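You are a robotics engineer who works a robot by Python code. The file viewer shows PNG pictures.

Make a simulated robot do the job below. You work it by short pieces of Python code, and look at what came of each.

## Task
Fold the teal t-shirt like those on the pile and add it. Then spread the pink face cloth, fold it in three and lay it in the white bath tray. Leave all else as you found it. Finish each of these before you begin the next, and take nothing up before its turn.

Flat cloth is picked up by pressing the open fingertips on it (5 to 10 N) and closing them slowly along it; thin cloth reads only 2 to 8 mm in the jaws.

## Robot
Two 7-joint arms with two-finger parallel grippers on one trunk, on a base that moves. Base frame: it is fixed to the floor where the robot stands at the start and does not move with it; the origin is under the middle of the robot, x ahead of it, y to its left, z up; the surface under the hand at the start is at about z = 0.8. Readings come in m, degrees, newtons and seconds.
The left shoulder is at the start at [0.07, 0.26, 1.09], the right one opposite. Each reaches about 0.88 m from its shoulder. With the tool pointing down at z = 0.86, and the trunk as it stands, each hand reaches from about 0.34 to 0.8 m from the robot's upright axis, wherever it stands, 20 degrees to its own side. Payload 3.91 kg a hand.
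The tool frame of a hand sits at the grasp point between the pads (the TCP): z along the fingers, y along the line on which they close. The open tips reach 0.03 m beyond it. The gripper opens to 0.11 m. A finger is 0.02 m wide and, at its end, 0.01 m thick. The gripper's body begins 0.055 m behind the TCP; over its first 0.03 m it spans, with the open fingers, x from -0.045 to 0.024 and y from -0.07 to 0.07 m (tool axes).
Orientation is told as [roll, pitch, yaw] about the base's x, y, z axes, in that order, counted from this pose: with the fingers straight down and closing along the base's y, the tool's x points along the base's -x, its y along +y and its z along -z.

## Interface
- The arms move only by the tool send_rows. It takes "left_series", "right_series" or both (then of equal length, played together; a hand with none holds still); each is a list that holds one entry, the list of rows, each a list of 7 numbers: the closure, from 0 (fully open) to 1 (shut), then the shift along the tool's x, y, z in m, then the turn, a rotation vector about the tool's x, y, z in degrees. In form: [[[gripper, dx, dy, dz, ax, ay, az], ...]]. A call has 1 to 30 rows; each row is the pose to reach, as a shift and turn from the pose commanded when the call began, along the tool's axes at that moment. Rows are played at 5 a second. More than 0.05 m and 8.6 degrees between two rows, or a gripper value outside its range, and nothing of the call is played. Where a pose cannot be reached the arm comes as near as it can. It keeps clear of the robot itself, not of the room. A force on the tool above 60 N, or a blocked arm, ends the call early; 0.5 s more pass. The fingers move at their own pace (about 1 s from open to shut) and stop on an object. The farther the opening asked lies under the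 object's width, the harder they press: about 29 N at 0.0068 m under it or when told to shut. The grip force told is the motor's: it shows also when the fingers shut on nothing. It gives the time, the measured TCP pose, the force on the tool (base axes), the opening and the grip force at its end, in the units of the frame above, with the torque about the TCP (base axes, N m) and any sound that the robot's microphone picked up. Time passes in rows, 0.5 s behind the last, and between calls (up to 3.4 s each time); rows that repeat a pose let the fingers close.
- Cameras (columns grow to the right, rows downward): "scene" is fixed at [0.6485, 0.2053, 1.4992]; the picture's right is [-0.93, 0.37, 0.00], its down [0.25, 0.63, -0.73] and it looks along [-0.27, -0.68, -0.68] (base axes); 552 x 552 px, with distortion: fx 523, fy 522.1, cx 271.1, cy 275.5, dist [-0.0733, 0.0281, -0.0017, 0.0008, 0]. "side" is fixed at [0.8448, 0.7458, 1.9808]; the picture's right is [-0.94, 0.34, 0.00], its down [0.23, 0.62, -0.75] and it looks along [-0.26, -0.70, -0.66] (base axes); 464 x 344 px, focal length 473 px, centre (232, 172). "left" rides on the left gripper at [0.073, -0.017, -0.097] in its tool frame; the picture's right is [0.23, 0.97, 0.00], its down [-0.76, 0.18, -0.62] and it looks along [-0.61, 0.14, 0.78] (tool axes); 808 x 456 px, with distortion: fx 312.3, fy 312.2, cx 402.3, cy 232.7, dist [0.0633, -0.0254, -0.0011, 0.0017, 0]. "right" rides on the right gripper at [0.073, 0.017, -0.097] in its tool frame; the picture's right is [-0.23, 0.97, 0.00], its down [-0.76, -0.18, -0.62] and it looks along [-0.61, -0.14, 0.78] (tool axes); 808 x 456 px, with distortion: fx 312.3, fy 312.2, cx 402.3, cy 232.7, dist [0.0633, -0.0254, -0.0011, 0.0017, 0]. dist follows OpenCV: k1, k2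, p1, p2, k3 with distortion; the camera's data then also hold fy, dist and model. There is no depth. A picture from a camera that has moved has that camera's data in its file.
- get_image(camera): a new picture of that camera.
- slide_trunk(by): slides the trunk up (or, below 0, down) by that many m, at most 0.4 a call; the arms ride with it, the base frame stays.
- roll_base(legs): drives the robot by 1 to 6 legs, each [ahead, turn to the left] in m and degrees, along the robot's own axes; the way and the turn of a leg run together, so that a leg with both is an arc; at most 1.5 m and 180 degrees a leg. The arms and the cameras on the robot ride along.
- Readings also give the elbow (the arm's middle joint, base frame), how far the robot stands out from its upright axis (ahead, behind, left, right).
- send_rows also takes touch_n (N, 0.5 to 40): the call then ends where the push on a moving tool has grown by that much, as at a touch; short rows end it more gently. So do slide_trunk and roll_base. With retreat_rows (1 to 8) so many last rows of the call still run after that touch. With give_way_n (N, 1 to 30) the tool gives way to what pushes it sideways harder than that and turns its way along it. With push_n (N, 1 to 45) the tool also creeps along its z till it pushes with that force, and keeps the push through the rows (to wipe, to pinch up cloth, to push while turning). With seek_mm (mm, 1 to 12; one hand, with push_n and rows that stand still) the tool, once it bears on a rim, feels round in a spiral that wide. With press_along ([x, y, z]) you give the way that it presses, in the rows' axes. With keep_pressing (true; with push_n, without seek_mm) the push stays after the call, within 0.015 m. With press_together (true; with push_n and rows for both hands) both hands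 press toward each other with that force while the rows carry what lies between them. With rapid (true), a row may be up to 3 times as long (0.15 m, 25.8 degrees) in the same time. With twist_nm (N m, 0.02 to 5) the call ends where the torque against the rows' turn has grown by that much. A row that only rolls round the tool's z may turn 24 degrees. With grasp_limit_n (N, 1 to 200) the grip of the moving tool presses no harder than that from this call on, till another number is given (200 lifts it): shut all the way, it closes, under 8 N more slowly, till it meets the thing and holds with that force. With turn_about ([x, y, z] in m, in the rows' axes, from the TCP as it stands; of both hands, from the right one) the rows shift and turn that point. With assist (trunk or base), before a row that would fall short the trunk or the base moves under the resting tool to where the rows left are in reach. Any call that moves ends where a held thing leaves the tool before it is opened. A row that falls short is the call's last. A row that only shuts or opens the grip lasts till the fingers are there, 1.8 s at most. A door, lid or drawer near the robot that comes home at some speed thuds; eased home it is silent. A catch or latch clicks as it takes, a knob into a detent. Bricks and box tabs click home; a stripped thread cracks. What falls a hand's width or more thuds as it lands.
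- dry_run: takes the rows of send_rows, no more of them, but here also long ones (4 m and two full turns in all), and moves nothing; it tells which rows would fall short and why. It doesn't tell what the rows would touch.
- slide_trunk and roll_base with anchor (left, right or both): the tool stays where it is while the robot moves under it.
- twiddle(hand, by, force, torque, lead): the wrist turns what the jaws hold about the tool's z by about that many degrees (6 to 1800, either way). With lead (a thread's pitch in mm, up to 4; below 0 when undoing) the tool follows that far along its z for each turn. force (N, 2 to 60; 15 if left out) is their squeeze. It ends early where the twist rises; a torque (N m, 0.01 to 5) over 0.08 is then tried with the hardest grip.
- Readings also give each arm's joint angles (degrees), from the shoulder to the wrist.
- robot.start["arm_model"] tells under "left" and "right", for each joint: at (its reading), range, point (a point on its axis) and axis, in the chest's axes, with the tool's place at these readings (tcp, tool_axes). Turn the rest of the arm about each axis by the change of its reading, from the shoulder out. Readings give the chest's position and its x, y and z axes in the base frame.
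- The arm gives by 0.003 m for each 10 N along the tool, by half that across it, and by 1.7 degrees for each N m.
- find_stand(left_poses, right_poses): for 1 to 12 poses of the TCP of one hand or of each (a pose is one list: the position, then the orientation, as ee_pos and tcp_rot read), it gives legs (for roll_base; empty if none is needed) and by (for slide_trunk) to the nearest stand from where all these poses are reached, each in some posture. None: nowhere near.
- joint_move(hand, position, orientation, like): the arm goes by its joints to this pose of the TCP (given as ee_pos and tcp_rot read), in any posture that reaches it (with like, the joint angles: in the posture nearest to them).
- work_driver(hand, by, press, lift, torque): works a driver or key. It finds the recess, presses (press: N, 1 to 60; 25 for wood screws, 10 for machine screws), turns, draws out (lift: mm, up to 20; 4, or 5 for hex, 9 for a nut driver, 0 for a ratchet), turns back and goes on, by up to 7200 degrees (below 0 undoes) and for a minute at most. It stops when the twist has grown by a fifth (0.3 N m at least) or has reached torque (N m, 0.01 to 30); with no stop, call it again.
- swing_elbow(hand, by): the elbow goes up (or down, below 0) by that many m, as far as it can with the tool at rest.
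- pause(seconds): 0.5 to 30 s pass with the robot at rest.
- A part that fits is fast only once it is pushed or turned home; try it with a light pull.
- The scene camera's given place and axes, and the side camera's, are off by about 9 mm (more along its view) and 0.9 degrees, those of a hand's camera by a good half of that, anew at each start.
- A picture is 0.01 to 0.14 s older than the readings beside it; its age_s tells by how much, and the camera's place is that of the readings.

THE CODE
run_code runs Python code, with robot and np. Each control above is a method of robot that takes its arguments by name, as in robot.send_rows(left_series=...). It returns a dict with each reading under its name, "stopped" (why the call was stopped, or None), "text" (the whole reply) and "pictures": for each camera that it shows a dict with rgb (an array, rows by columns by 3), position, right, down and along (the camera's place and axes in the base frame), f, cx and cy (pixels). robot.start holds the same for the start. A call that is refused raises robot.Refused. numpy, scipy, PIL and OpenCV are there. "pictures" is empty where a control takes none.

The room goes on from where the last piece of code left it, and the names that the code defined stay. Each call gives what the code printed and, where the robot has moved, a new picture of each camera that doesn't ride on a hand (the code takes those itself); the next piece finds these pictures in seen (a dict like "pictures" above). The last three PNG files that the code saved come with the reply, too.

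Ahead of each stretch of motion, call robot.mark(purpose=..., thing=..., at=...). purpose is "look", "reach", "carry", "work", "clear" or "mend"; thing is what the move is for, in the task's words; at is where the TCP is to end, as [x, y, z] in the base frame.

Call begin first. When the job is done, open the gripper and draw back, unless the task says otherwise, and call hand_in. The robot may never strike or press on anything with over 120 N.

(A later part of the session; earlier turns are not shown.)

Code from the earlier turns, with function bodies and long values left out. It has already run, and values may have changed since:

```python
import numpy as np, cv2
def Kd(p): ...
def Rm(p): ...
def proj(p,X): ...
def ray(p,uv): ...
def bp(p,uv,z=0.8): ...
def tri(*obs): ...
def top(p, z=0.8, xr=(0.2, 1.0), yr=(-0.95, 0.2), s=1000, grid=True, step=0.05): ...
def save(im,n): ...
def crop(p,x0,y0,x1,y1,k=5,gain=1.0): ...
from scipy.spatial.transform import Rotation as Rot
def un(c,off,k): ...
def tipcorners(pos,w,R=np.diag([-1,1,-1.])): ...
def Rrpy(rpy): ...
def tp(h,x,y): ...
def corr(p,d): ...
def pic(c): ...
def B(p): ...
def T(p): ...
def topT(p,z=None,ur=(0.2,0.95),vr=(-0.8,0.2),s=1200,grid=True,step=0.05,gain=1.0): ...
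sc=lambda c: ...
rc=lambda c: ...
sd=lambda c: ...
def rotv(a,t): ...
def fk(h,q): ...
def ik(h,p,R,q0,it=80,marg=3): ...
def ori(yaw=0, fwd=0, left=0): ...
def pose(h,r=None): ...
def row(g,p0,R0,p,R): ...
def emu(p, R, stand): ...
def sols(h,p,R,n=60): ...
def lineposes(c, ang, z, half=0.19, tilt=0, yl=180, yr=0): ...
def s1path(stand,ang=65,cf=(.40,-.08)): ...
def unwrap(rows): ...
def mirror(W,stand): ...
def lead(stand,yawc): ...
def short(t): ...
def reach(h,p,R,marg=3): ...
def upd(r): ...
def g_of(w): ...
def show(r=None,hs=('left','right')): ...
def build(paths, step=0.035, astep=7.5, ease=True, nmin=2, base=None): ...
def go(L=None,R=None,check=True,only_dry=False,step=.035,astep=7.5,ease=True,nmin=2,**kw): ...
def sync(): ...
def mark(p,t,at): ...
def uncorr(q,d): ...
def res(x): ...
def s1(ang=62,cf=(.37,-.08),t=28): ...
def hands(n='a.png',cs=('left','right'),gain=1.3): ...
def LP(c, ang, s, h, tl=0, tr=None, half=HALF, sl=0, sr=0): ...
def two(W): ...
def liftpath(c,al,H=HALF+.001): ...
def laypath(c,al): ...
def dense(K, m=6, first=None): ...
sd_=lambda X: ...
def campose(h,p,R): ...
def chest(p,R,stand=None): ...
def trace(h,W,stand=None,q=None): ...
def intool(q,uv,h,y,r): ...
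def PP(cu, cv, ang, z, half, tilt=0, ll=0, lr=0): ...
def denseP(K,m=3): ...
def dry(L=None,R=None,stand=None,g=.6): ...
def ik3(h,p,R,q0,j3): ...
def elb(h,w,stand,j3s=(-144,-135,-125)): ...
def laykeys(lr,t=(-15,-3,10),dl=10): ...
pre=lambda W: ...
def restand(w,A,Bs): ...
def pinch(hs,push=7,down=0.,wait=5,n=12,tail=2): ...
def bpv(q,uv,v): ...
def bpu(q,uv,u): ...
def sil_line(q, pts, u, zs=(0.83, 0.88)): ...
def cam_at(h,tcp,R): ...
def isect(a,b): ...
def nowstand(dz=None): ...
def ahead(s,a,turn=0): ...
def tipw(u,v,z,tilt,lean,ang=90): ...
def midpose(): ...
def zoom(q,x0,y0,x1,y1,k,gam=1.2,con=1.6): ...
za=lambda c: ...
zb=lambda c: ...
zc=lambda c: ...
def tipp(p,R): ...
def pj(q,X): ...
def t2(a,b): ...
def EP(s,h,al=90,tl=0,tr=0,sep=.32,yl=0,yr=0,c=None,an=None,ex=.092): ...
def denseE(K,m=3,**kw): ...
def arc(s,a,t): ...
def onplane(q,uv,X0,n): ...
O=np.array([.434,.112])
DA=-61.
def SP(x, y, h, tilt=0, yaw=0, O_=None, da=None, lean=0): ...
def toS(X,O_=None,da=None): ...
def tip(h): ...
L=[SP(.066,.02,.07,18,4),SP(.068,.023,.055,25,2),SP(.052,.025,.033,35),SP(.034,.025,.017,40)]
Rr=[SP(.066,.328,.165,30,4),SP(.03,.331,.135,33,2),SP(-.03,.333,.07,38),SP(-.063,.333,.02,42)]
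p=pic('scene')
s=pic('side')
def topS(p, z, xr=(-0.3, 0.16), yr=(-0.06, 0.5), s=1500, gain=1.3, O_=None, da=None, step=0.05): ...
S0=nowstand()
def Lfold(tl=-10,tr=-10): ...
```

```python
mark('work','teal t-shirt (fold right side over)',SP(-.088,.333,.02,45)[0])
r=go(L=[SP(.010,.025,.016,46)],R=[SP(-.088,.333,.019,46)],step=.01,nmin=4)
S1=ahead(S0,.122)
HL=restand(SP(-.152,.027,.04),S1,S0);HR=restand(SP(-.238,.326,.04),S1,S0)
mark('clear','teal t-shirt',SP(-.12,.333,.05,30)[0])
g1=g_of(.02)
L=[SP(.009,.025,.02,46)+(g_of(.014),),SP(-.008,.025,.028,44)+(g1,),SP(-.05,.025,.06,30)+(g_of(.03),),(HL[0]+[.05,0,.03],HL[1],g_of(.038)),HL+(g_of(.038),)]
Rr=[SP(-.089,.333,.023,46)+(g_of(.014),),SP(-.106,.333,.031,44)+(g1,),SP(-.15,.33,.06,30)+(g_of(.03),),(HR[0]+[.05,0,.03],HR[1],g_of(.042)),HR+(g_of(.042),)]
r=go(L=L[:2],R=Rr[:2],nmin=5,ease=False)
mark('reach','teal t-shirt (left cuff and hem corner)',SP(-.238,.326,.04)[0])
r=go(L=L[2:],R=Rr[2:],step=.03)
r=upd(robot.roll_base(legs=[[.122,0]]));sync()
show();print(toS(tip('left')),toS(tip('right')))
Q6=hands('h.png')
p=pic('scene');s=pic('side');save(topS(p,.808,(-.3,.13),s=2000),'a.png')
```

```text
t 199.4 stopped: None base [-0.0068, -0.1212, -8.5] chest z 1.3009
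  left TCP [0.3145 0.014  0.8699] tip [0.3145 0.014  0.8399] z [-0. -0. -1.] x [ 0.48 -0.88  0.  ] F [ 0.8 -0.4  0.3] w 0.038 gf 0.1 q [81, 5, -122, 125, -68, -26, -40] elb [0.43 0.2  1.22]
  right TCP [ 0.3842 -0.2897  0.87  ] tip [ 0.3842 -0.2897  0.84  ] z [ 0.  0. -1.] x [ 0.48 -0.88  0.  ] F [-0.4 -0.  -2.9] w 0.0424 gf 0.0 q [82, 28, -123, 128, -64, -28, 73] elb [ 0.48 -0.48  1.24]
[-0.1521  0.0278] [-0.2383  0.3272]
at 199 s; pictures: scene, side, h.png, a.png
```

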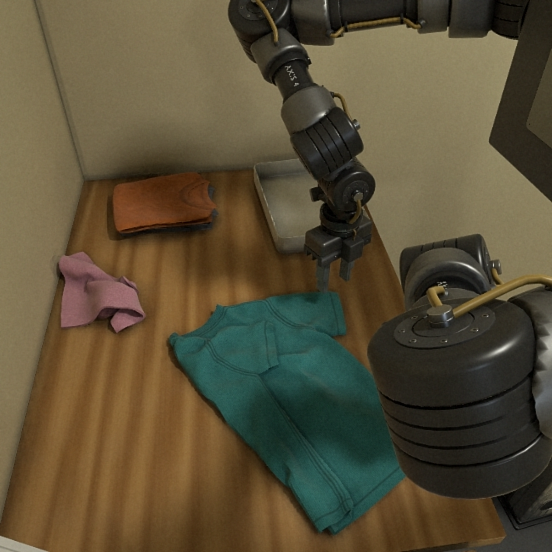

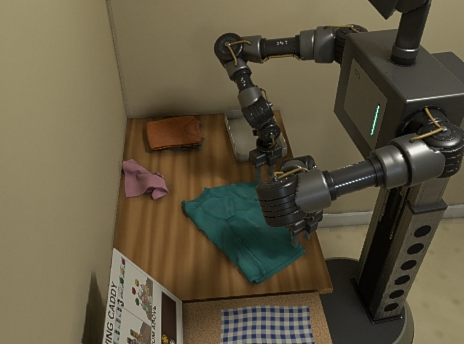

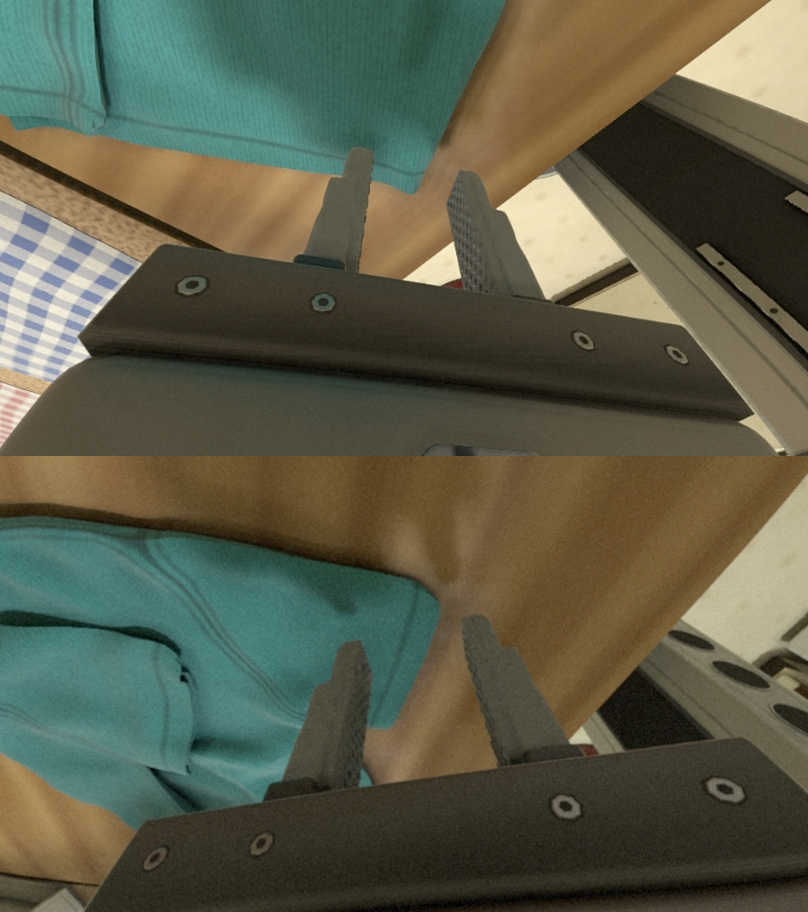

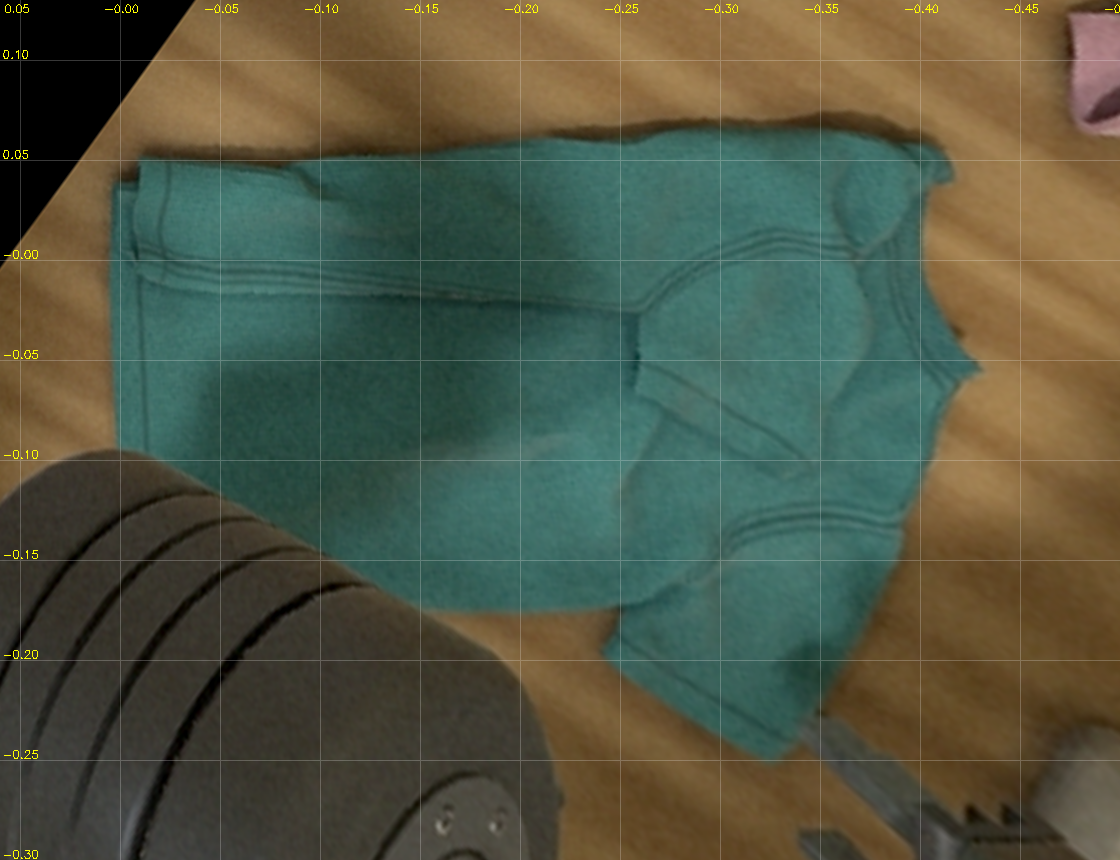

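```python
for nm,q,uv in [('Lhem',Q6['left'],(415,193)),('Lside',Q6['left'],(445,133)),('Lside2',Q6['left'],(500,20)),('hem',Q6['left'],(250,166)),('Rseam',Q6['left'],(100,133)),('cuff',Q6['right'],(440,144)),('cuffb',Q6['right'],(420,124)),('cuff2',Q6['right'],(394,272)),('sh',Q6['right'],(150,77))]:
    print(nm,toS(T(bp(q,uv,.803))[0]))
for h in('left','right'): print(h,[j['range'] for j in robot.start['arm_model'][h]['joints']] if 'joints' in robot.start['arm_model'][h] else robot.start['arm_model'][h])
save(np.hstack([topS(Q6['left'],.803,(-.3,.13),(-.06,.2),s=2000),topS(Q6['right'],.803,(-.3,.13),(.15,.5),s=2000)]),'a.png')
```

```text
Lhem [-0.164  -0.0017]
Lside [-0.1703  0.0383]
Lside2 [-0.1779  0.0906]
hem [-0.0671 -0.0056]
Rseam [ 0.0066 -0.0038]
cuff [-0.2538  0.332 ]
cuffb [-0.2457  0.3446]
cuff2 [-0.2069  0.2458]
sh [-0.1311  0.3924]
left {'at': [136.16, -1.66, -110.17, 93.98, -64.56, 44.58, -172.45], 'range': [[-66.0, 170.0], [-23.0, 147.0], [-147.0, 147.0], [2.0, 144.0], [-84.0, 84.0], [-115.0, 115.0], [-172.0, 172.0]], 'point': [[0.0698, 0.188, 0.0], [0.0698, 0.2604, 0.0], [0.1484, 0.2571, 0.0819], [0.3389, 0.2204, 0.2649], [0.4029, 0.0007, 0.2153], [0.4568, -0.0063, 0.16], [0.4568, -0.0062, 0.105]], 'axis': [[0.0, -1.0, 0.0002], [-0.7214, 0.0001, 0.6925], [-0.6922, 0.0287, -0.7211], [0.6841, 0.3445, -0.6429], [-0.7065, 0.0938, -0.7015], [0.1301, 0.9915, 0.0016], [0.0004, -0.0016, 1.0]], 'slides': [False, False, False, False, False, False, False], 'tcp': [0.4568, -0.006, -0.03], 'tool_axes': [[-1.0, -0.0013, 0.0004], [-0.0013, 1.0, 0.0016], [-0.0004, 0.0016, -1.0]]}
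right {'at': [-18.84, 134.67, 23.89, 107.03, -73.89, 39.06, 129.79], 'range': [[-66.0, 170.0], [-23.0, 147.0], [-147.0, 147.0], [2.0, 144.0], [-84.0, 84.0], [-115.0, 115.0], [-172.0, 172.0]], 'point': [[0.0698, -0.1876, 0.0001], [0.0698, -0.2599, 0.0001], [0.0956, -0.3406, 0.0757], [0.1854, -0.5201, 0.2513], [0.3981, -0.4271, 0.2206], [0.4293, -0.4647, 0.1604], [0.4292, -0.4647, 0.1054]], 'axis': [[0.0, -1.0, 0.0002], [-0.9465, 0.0001, 0.3227], [0.2269, -0.711, 0.6656], [-0.1734, 0.643, 0.746], [0.4976, -0.5965, 0.6298], [0.7684, 0.6399, -0.001], [-0.001, -0.0003, -1.0]], 'slides': [False, False, False, False, False, False, False], 'tcp': [0.4291, -0.4648, -0.0296], 'tool_axes': [[-1.0, 0.0, 0.001], [0.0, 1.0, -0.0003], [-0.001, -0.0003, -1.0]]}
at 199 s; pictures: a.png
```

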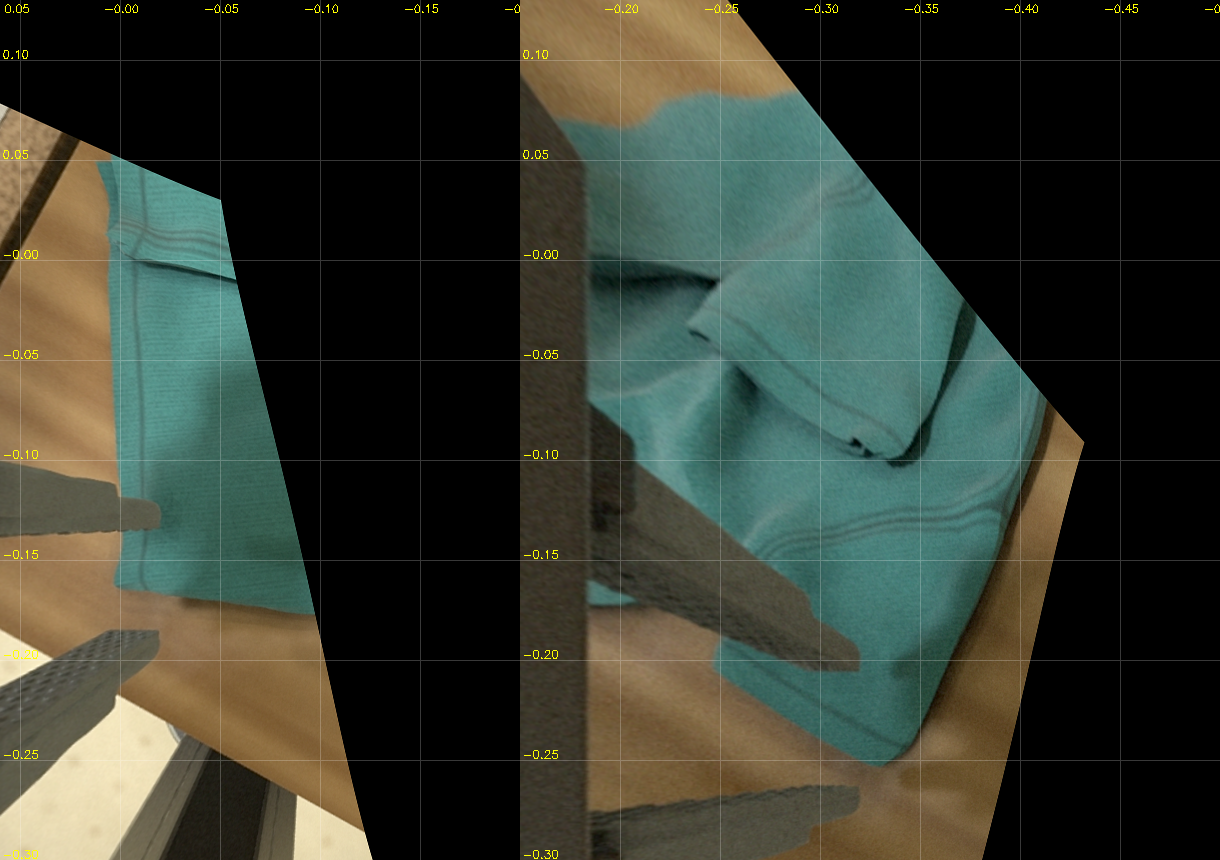

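```python
L=[SP(-.152,.022,.02),SP(-.13,.021,.04,-8),SP(-.103,.02,.055,-20),SP(-.078,.02,.04,-38),SP(-.056,.02,.021,-50)]
Rr=[SP(-.225,.327,.03),SP(-.175,.33,.08),SP(-.112,.334,.135,-3),SP(-.05,.335,.075,-12),SP(.006,.335,.026,-22)]
print(short(dry(L,Rr)['text']))
mark('reach','teal t-shirt (left cuff and hem corner)',SP(-.24,.326,.003)[0])
r=go(L=[SP(-.156,.022,.011)],R=[SP(-.24,.326,.011)],nmin=3)
r=pinch(['left','right'],7,down=.006,wait=4,n=9)
show()
Q6=hands('h.png')
```

```text
right hand would fall short: row 5 (row 5: joint 3 at its end ; short by 0.011 m and 1.0 degrees; another posture of the arm reaches the last pose; )
t 205.7 stopped: None base [-0.0068, -0.1212, -8.5] chest z 1.301
  left TCP [0.3056 0.0171 0.8323] tip [0.3057 0.0172 0.8023] z [ 0.  0. -1.] x [ 0.49 -0.87  0.  ] F [1.3 0.2 9.8] w 0.0024 gf 28.6 q [75, 6, -124, 120, -66, -30, -45] elb [0.42 0.2  1.19]
  right TCP [ 0.3802 -0.2885  0.8319] tip [ 0.3804 -0.2884  0.8019] z [ 0.01  0.   -1.  ] x [ 0.48 -0.87 -0.  ] F [-1.3 -0.8  8.5] w 0.0026 gf 29.2 q [76, 28, -123, 122, -60, -31, 67] elb [ 0.47 -0.48  1.2 ]
at 206 s; pictures: scene, side, h.png
```

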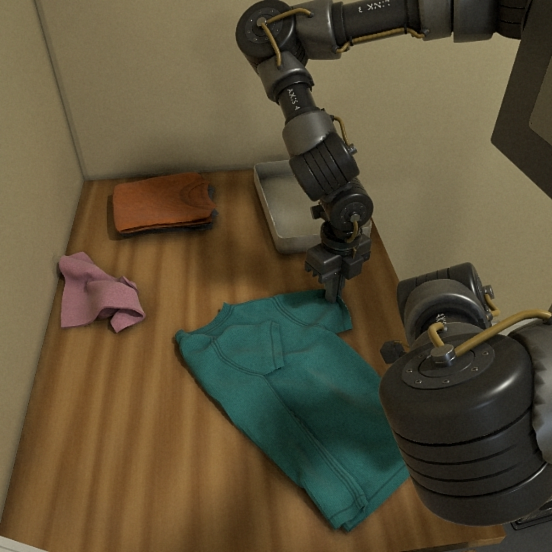

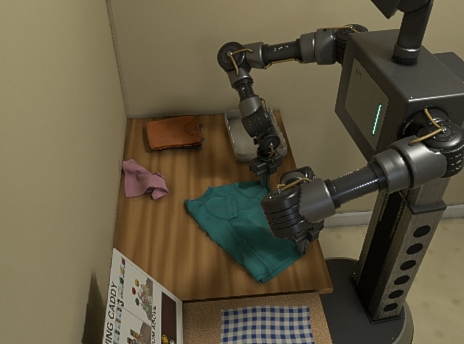

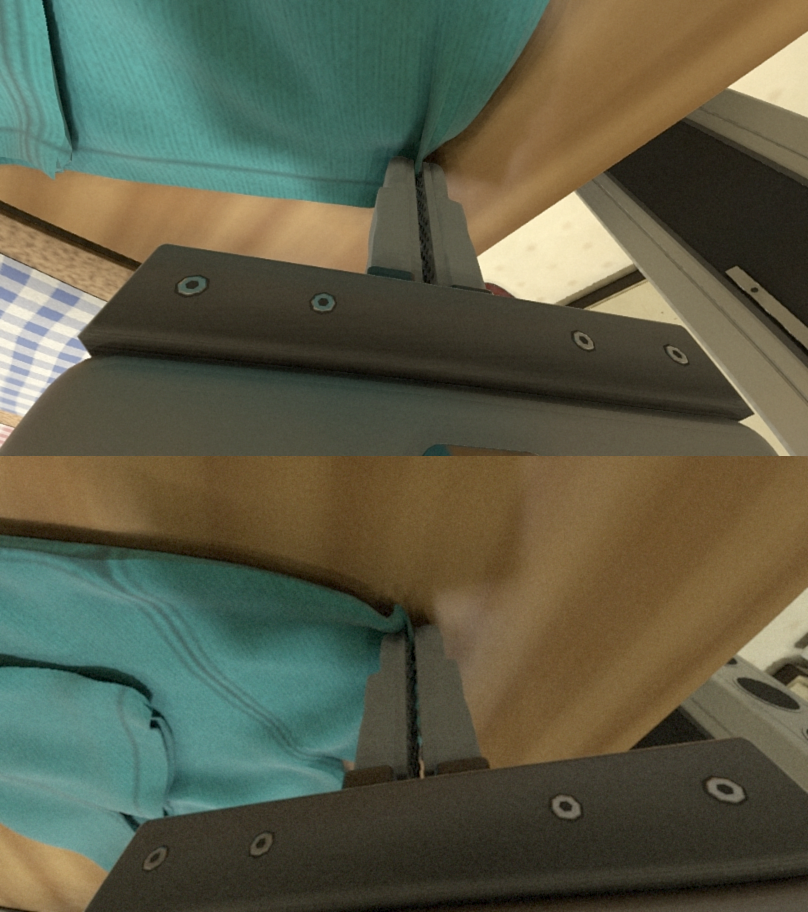

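```python
p=pic('scene');s=pic('side');save(np.vstack([topS(p,.808,(-.28,.1),s=2000),topS(s,.808,(-.2,.1),s=2000)]),'a.png')
```

```text
at 206 s; pictures: a.png
```

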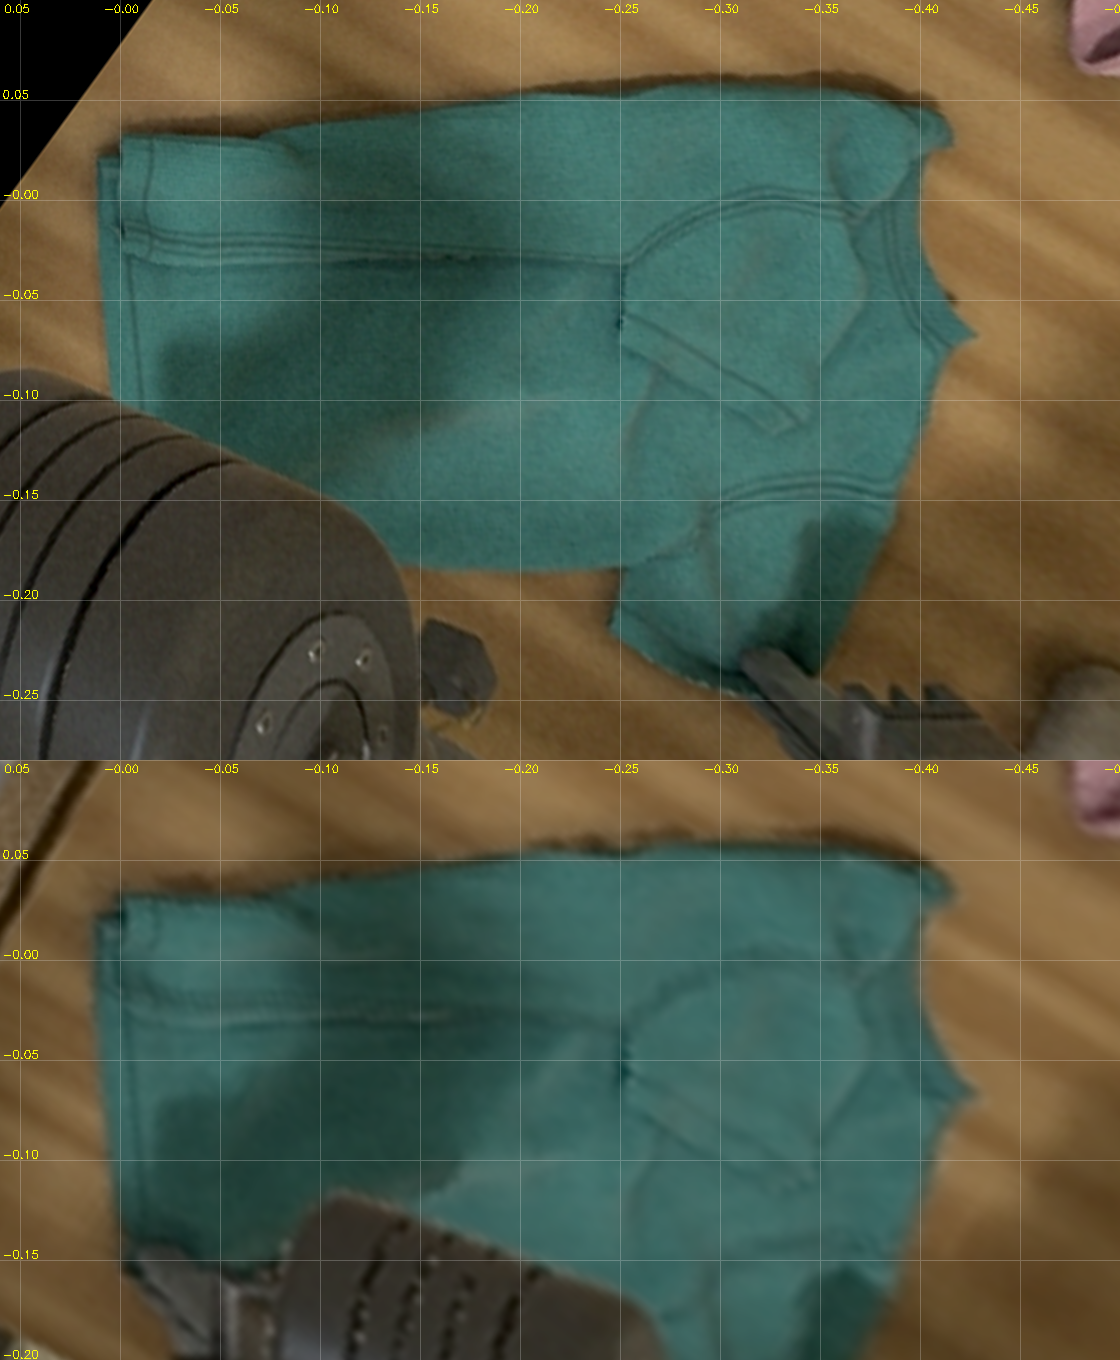

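```python
L=[SP(-.153,.021,.016),SP(-.138,.02,.035,-8),SP(-.115,.019,.048,-20),SP(-.09,.018,.04,-38),SP(-.07,.018,.024,-50)]
Rr=[SP(-.228,.327,.025),SP(-.18,.329,.072),SP(-.122,.332,.122,-3),SP(-.062,.332,.072,-10),SP(-.01,.332,.027,-17)]
mark('work','teal t-shirt (fold left side over)',Rr[-1][0])
r=go(L=L,R=Rr,step=.02)
show()
Q6=hands('h.png')
p=pic('scene');s=pic('side');save(np.vstack([topS(p,.812,(-.18,.1),s=2000),topS(s,.812,(-.18,.1),s=2000)]),'a.png')
```

```text
t 210.2 stopped: None base [-0.0068, -0.1212, -8.5] chest z 1.3036
  left TCP [0.4015 0.0728 0.8402] tip [0.3814 0.0616 0.8209] z [-0.67 -0.37 -0.64] x [ 0.48 -0.87  0.  ] F [ 0.1 -0.9  0.2] w 0.0024 gf 29.0 q [75, 14, -124, 69, -59, 48, -103] elb [0.41 0.26 1.19]
  right TCP [ 0.5934 -0.18    0.8512] tip [ 0.5856 -0.1844  0.8226] z [-0.26 -0.15 -0.95] x [ 0.48 -0.87  0.  ] F [-1.3 -1.  -2.3] w 0.0024 gf 28.9 q [80, -8, -132, 40, -70, 32, 29] elb [ 0.47 -0.26  1.22]
at 210 s; pictures: scene, side, h.png, a.png
```

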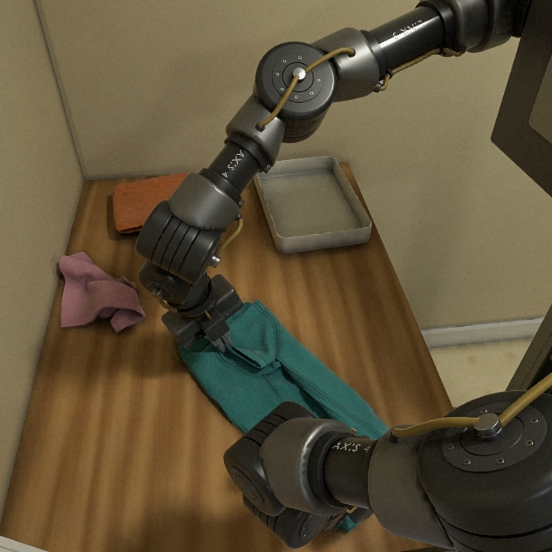

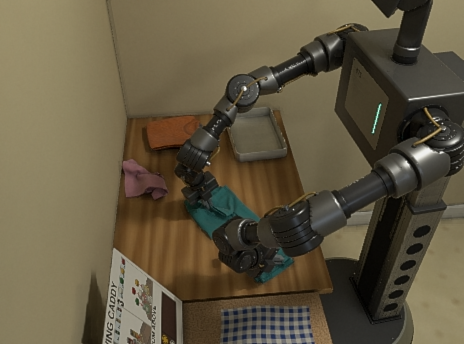

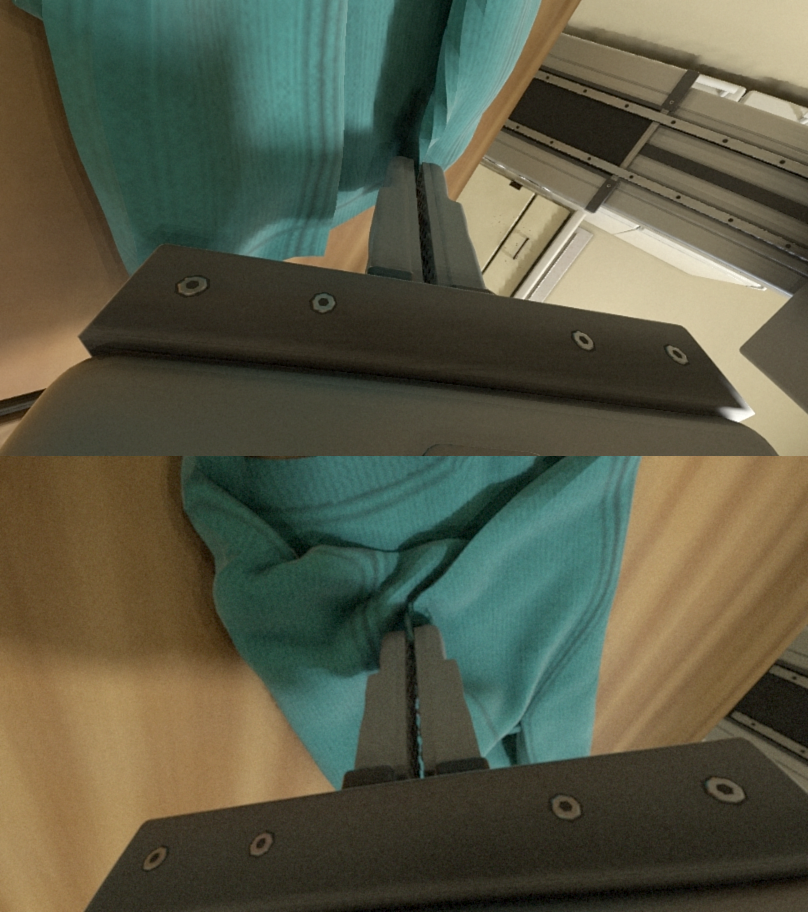

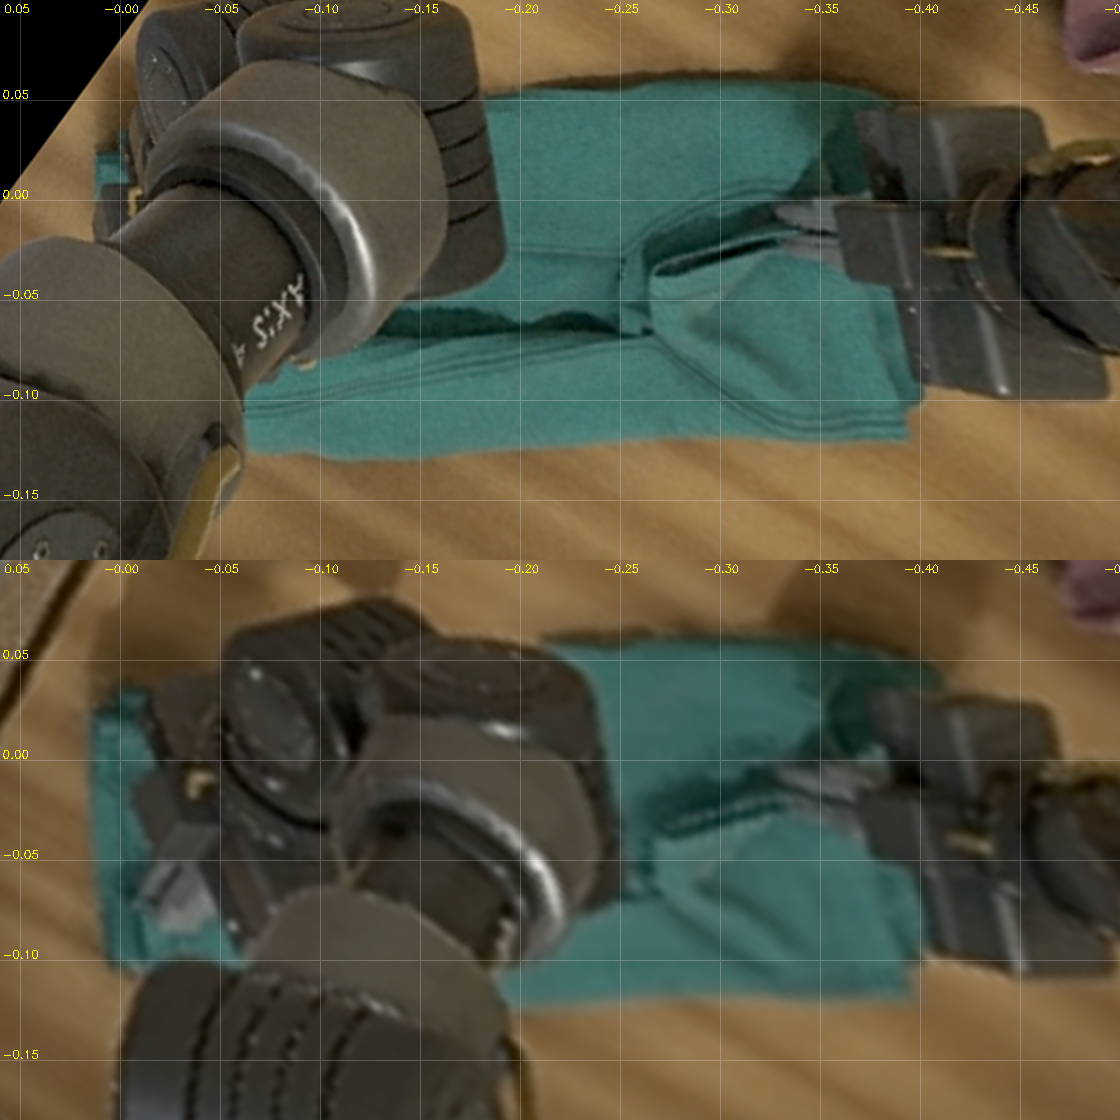

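```python
S0=nowstand();print(np.round(S0,3))
def HP(xc,y,h,half=.05,tilt=0,ll=13,lr=-13,flip=False,O_=None,da=None):
    # two fingertips across the strip; closing along y. tilt: fingers lean toward +y; ll, lr: wrist leans toward +x
    O_=O if O_ is None else O_; da=DA if da is None else da
    d=np.array([np.cos(np.radians(da)),np.sin(np.radians(da))]);n=np.array([-d[1],d[0]]);c=O_+xc*n+y*d
    w=PP(c[0],c[1],da+90,.8+h,half,tilt,ll,lr)
    if flip: w[1]=(w[1][0],w[1][1]@np.diag([-1.,-1,1]))
    return w
w=HP(-.028,.2,.1);print([(x[1][:,2].round(2),x[1][:,0].round(2)) for x in w])
def test(W,st):
    t=short(dry([w[0] for w in W],[w[1] for w in W],st)['text']);return t
for hd in (17,27):
  for ll,lr in((13,-13),(8,-20),(15,-18),(3,-28)):
    st=(S0[0],S0[1],hd,.21)
    print(hd,ll,lr,test([HP(-.028,.15,.15,.09,0,ll,lr),HP(-.028,.02,.05,.06,0,ll,lr),HP(-.028,.02,.005,.05,0,ll,lr)],st))
```

```text
[ 0.023 -0.119  6.6    0.214]
[(array([-0.2 , -0.11, -0.97]), array([ 0.85,  0.47, -0.22])), (array([ 0.2 ,  0.11, -0.97]), array([0.85, 0.47, 0.22]))]
17 13 -13 every row is in reach
17 8 -20 every row is in reach
17 15 -18 every row is in reach
17 3 -28 every row is in reach
27 13 -13 left hand would fall short: row 1, 2 (row 1: joint 2 at its end ; short by 0.043 m and 10.0 degrees; the last pose is in reach with the trunk moved by -0.05 m; )
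27 8 -20 left hand would fall short: row 1, 2 (row 1: joint 2 at its end ; short by 0.032 m and 7.0 degrees; the last pose is in reach with the trunk moved by -0.05 m; )
27 15 -18 left hand would fall short: row 1, 2 (row 1: joint 2 at its end ; short by 0.046 m and 11.0 degrees; the last pose is in reach with the trunk moved by 0.05 m; )
27 3 -28 left hand would fall short: row 1 (row 1: joint 2 at its end ; short by 0.02 m and 5.0 degrees; another posture of the arm reaches the last pose; )
right hand would fall short: row 1 (row 1: joint 2, 3, 4 at its end ; short by 0.014 m and 4.0 degrees; another posture of the arm reaches the last pose; )
at 210 s; pictures: scene, side
```

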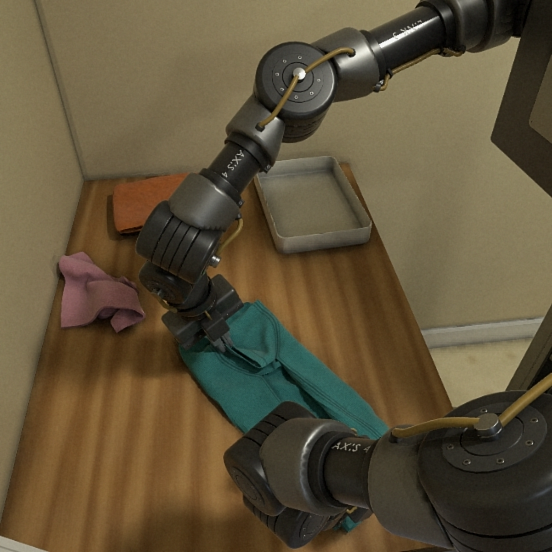

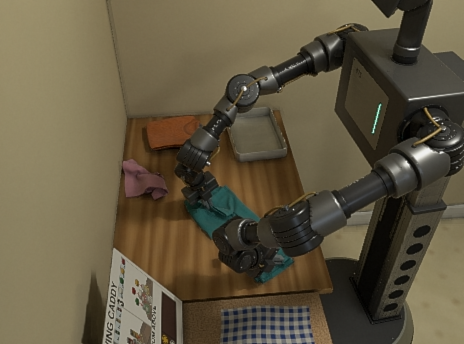

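```python
st=(S0[0],S0[1],17,.21)
for ll,lr in((0,0),(5,-5),(8,-8),(10,-10)):
    print(ll,lr,test([HP(-.028,.1,.15,.09,0,13,-13),HP(-.028,.02,.05,.06,0,13,-13),HP(-.028,.02,.005,.05,0,ll,lr)],st))
def HF(ll=10,lr=-16): return [HP(-.028,y,h,.05,t,ll,lr) for y,h,t in((.02,.06,0),(.02,.005,0),(.06,.05,0),(.13,.12,0),(.2,.19,0),(.27,.14,0),(.33,.08,0),(.385,.03,0),(.385,.005,0))]
for hd in (12,6.6,0,-6,-12,-20):
    st=(S0[0],S0[1],hd,.21)
    print(hd,test(HF(),st))
```

```text
0 0 left hand would fall short: row 3 (row 3: the arm would meet the other arm; short by 0.006 m and 2.0 degrees; another posture of the arm reaches the last pose; )
5 -5 every row is in reach
8 -8 every row is in reach
10 -10 every row is in reach
12 left hand would fall short: row 6, 7, 8, 9 (row 6: joint 2 at its end ; short by 0.027 m and 0.0 degrees; no clear posture reaches the last pose from here; )
6.6 left hand would fall short: row 7, 8, 9 (row 7: joint 2 at its end ; short by 0.06 m and 0.0 degrees; no clear posture reaches the last pose from here; )
0 left hand would fall short: row 8, 9 (row 8: joint 2, 3 at its end ; short by 0.072 m and 0.0 degrees; no clear posture reaches the last pose from here; it does with the base 0.2 m ahead and 0.0 to the left; )
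right hand would fall short: row 1, 2 (row 1: the arm would meet the robot's body; short by 0.008 m and 2.0 degrees; another posture of the arm reaches the last pose; )
-6 left hand would fall short: row 8, 9 (row 8: joint 3 at its end ; short by 0.036 m and 0.0 degrees; the last pose is in reach with the trunk moved by -0.05 m; )
right hand would fall short: row 1, 2, 3 (row 1: the arm would meet the robot's body; short by 0.059 m and 15.0 degrees; another posture of the arm reaches the last pose; )
-12 left hand would fall short: row 9 (row 9: joint 3 at its end ; short by 0.025 m and 0.0 degrees; another posture of the arm reaches the last pose; )
right hand would fall short: row 1, 2, 3 (row 1: joint 2, 5 at its end ; short by 0.107 m and 26.0 degrees; another posture of the arm reaches the last pose; )
-20 right hand would fall short: row 1, 2, 3, 4 (row 1: joint 2, 5 at its end ; short by 0.166 m and 39.0 degrees; another posture of the arm reaches the last pose; )
at 210 s; pictures: scene, side
```

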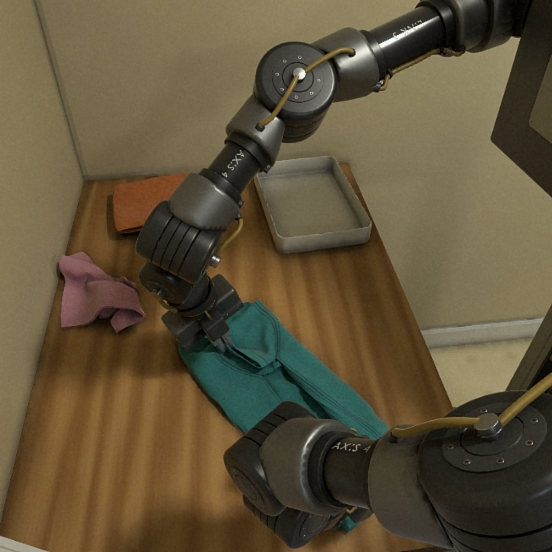

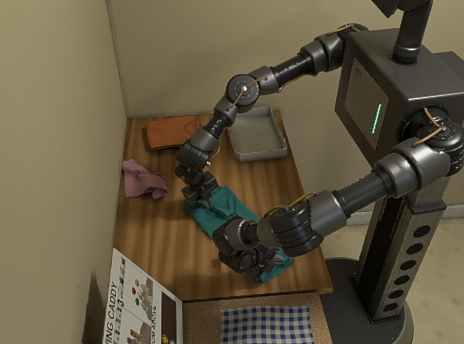

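```python
for a,t in((0,-24),(.04,-20),(.06,-20),(.06,-26),(.08,-24)):
    st=arc(S0,a,t)
    print(a,t,np.round(st,3),test(HF(12,-15)[4:],st))
print(test(HF(12,-15)[:5],S0))
st=arc(S0,.05,-22)
trace('left',[w[0] for w in HF(12,-15)[:5]],S0);trace('right',[w[1] for w in HF(12,-15)[:5]],S0);
```

```text
0 -24 [  0.023  -0.119 -17.4     0.214] every row is in reach
0.04 -20 [  0.062  -0.121 -13.4     0.214] every row is in reach
0.06 -20 [  0.082  -0.122 -13.4     0.214] every row is in reach
0.06 -26 [  0.082  -0.126 -19.4     0.214] every row is in reach
0.08 -24 [  0.102  -0.126 -17.4     0.214] every row is in reach
every row is in reach
[0.468 0.108 0.889] e 0.000 [77, 25, -100, 92, -75, 0, -1] elb [0.39 0.32 1.22] J5 [0.52 0.14 1.15] J6 [0.5  0.13 1.08]
[0.468 0.108 0.834] e 0.000 [72, 23, -103, 85, -70, -3, -7] elb [0.39 0.31 1.19] J5 [0.52 0.14 1.1 ] J6 [0.5  0.13 1.02]
[0.488 0.073 0.879] e 0.000 [76, 19, -100, 85, -74, 0, -2] elb [0.41 0.28 1.21] J5 [0.54 0.1  1.14] J6 [0.52 0.09 1.07]
[0.522 0.012 0.949] e 0.000 [83, 10, -97, 78, -80, 7, 1] elb [0.43 0.22 1.25] J5 [0.56 0.03 1.21] J6 [0.56 0.03 1.14]
[ 0.556 -0.049  1.019] e 0.000 [91, -2, -98, 65, -83, 17, -1] elb [0.44 0.15 1.31] J5 [ 0.58 -0.03  1.28] J6 [ 0.59 -0.03  1.21]
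[0.369 0.053 0.889] e 0.000 [79, -22, -113, 91, -72, -25, 1] elb [ 0.43 -0.16  1.23] J5 [0.34 0.04 1.15] J6 [0.33 0.03 1.07]
[0.369 0.053 0.834] e 0.000 [72, -22, -118, 83, -66, -29, -6] elb [ 0.42 -0.17  1.19] J5 [0.34 0.03 1.09] J6 [0.33 0.03 1.02]
[0.388 0.018 0.879] e 0.000 [78, -16, -113, 95, -71, -28, -2] elb [ 0.45 -0.2   1.22] J5 [0.36 0.   1.14] J6 [ 0.35 -0.01  1.06]
[ 0.422 -0.043  0.949] e 0.000 [87, -5, -108, 110, -75, -24, 2] elb [ 0.49 -0.26  1.27] J5 [ 0.39 -0.06  1.21] J6 [ 0.38 -0.07  1.13]
[ 0.456 -0.105  1.019] e 0.000 [95, 7, -103, 120, -77, -16, 0] elb [ 0.5  -0.34  1.33] J5 [ 0.41 -0.13  1.28] J6 [ 0.41 -0.13  1.2 ]
at 210 s; pictures: scene, side
```

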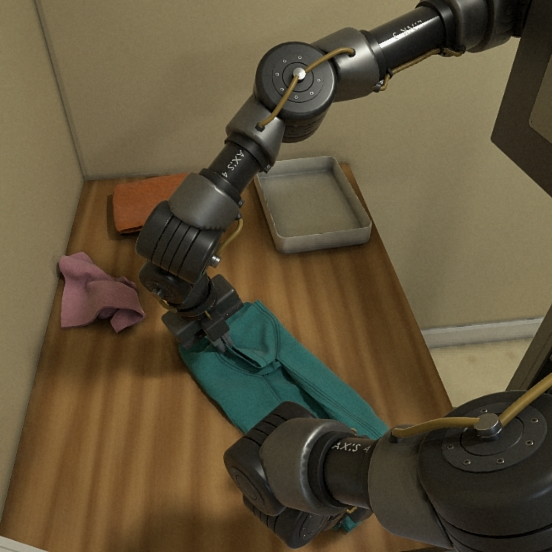

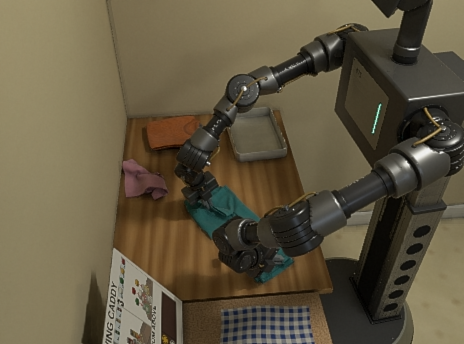

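```python
mark('work','teal t-shirt (fold left side over)',SP(-.052,.018,.021,-52)[0])
r=go(L=[SP(-.052,.018,.021,-52)],R=[SP(-.006,.332,.026,-18)],step=.008,nmin=3)
mark('clear','teal t-shirt',SP(-.03,.018,.04,-50)[0])
r=go(L=[SP(-.051,.018,.024,-52)+(g_of(.013),),SP(-.03,.018,.04,-50)+(g_of(.02),)],R=[SP(-.003,.332,.029,-18)+(g_of(.014),),SP(.01,.332,.05,-16)+(g_of(.024),)],nmin=5,ease=False)
w=HP(-.028,.012,.075,.052,0,12,-15);w1=HP(-.028,.012,.09,.07,0,12,-15)
mark('reach','teal t-shirt (hem corners)',w[0][0])
go_=g_of(.056)
L=[SP(0,.018,.075,-32,25)+(g_of(.035),),(w1[0][0],SP(0,0,0,-14,70)[1],go_),w1[0]+(go_,),w[0]+(go_,)]
Rr=[SP(-.01,.30,.10,-5,15)+(g_of(.035),),SP(-.07,.2,.11,10,55)+(go_,),(HP(-.028,.07,.095,.072,0,12,-15)[1][0],w1[1][1],go_),w[1]+(go_,)]
r=go(L=L,R=Rr,step=.03)
show()
Q6=hands('h.png')
p=pic('scene');s=pic('side');save(np.vstack([topS(p,.815,(-.18,.1),s=2000),topS(s,.815,(-.18,.1),s=2000)]),'a.png')
```

```text
t 218.8 stopped: None base [-0.0068, -0.1212, -8.5] chest z 1.301
  left TCP [0.467  0.1164 0.9014] tip [0.4615 0.1132 0.8721] z [-0.18 -0.1  -0.98] x [ 0.86  0.47 -0.21] F [ 0.7 -0.6  0.1] w 0.0558 gf 0.0 q [84, 26, -109, 96, -68, 4, 2] elb [0.39 0.33 1.25]
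  right TCP [0.3626 0.0586 0.8991] tip [0.3693 0.0623 0.8701] z [ 0.23  0.12 -0.97] x [0.85 0.47 0.26] F [-1.1 -0.6 -2.7] w 0.0554 gf 0.0 q [81, -24, -112, 92, -72, -24, 4] elb [ 0.43 -0.15  1.24]
at 219 s; pictures: scene, side, h.png, a.png
```

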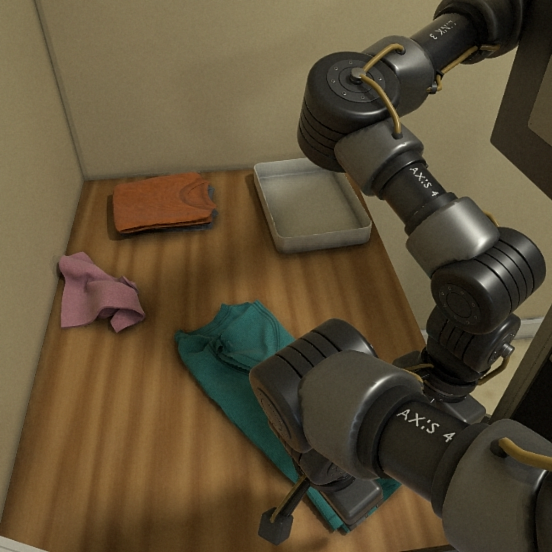

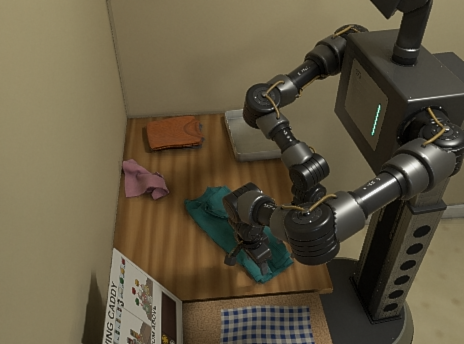

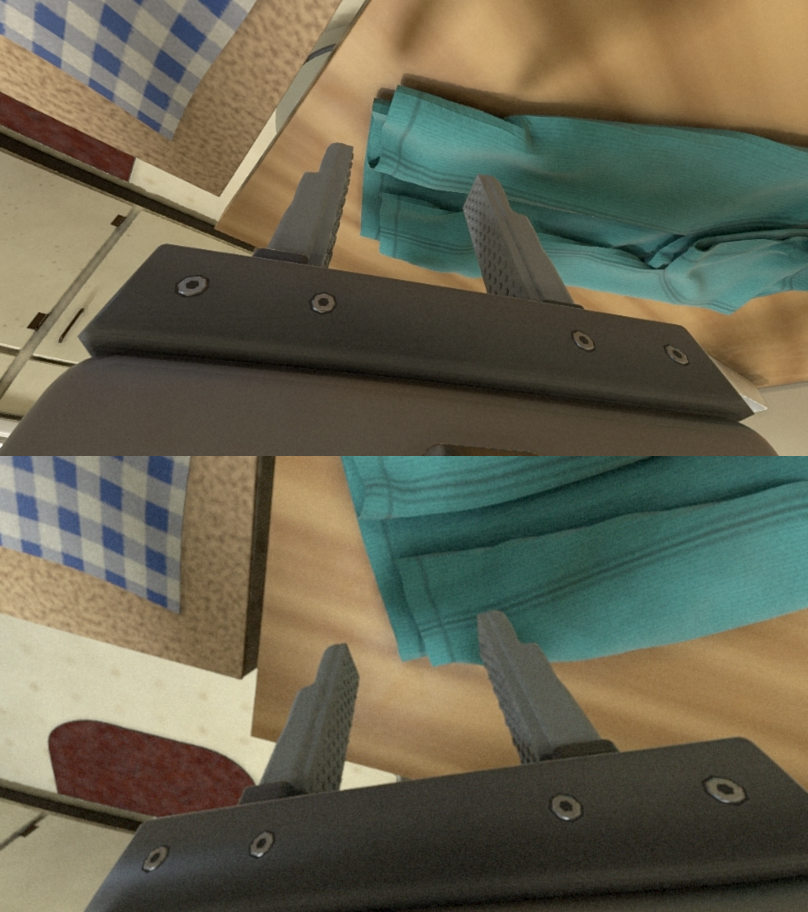

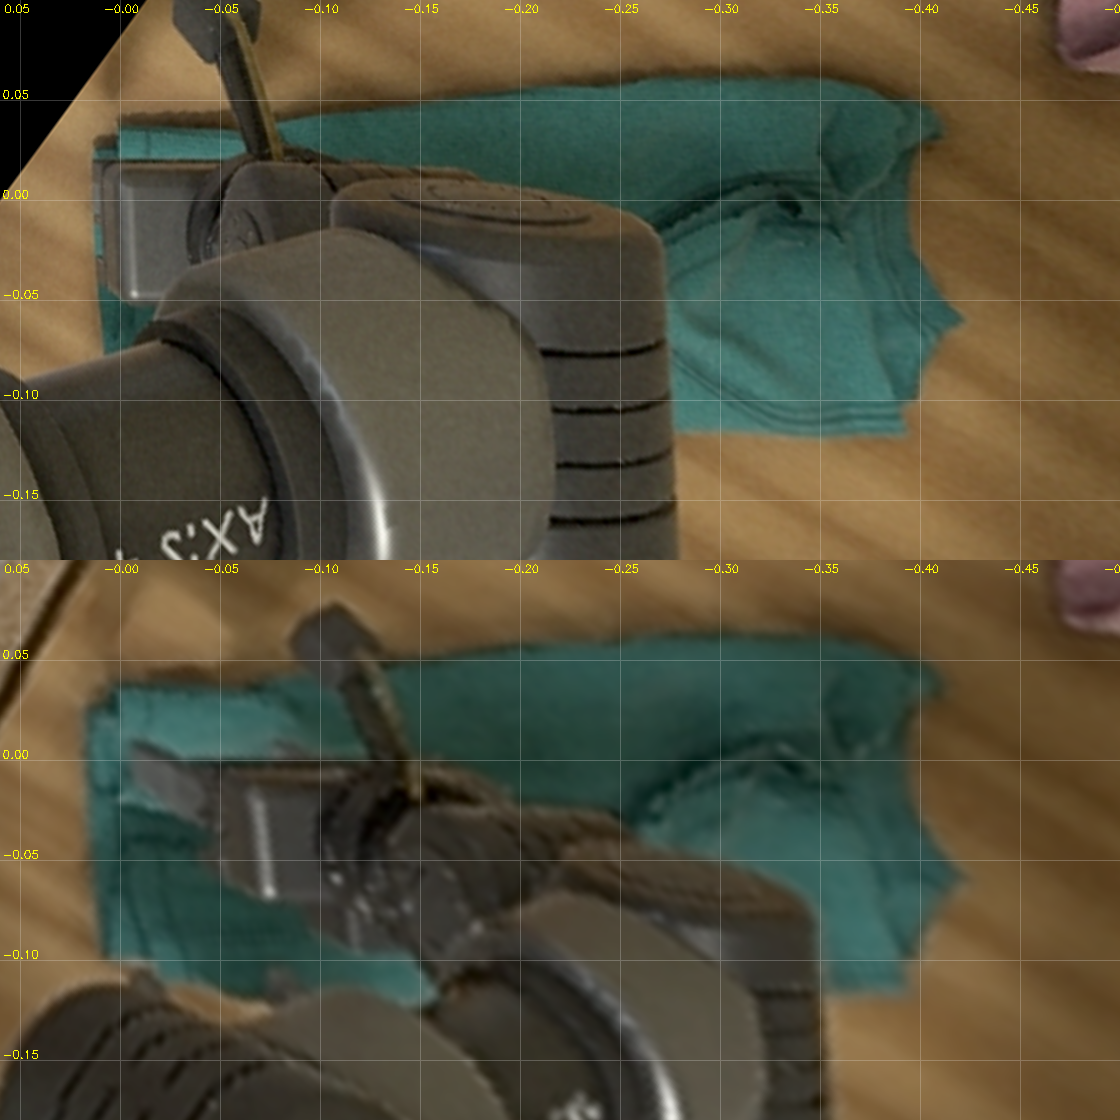

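```python
save(np.vstack([topS(Q6['left'],.815,(-.15,.09),(-.05,.45),s=2200),topS(Q6['right'],.815,(-.15,.09),(-.05,.45),s=2200)]),'a.png')
save(np.hstack([zoom(Q6['left'],340,60,540,290,3,con=1.8),zoom(Q6['right'],330,0,560,230,3,con=1.8)]),'b.png')
def tS(*a):
    X,e=tri(*a);X=T(X);return np.r_[toS(X),X[2]].round(3),np.round(e,4)
print(tS((Q6['left'],(361,236)),(Q6['right'],(401,205))))
print(tS((Q6['left'],(380,253)),(Q6['right'],(432,210))))
print(tS((Q6['left'],(383,194)),(Q6['right'],(397,101))))
print(tS((Q6['left'],(377,170)),(Q6['right'],(359,58))))
```

```text
(array([-0.102, -0.002,  0.813]), array([0.0008, 0.0008]))
(array([-0.105,  0.017,  0.825]), array([0.0012, 0.0012]))
(array([-0.042,  0.008,  0.817]), array([0.0022, 0.0022]))
(array([-0.018, -0.003,  0.822]), array([0.0007, 0.0007]))
at 219 s; pictures: a.png, b.png
```

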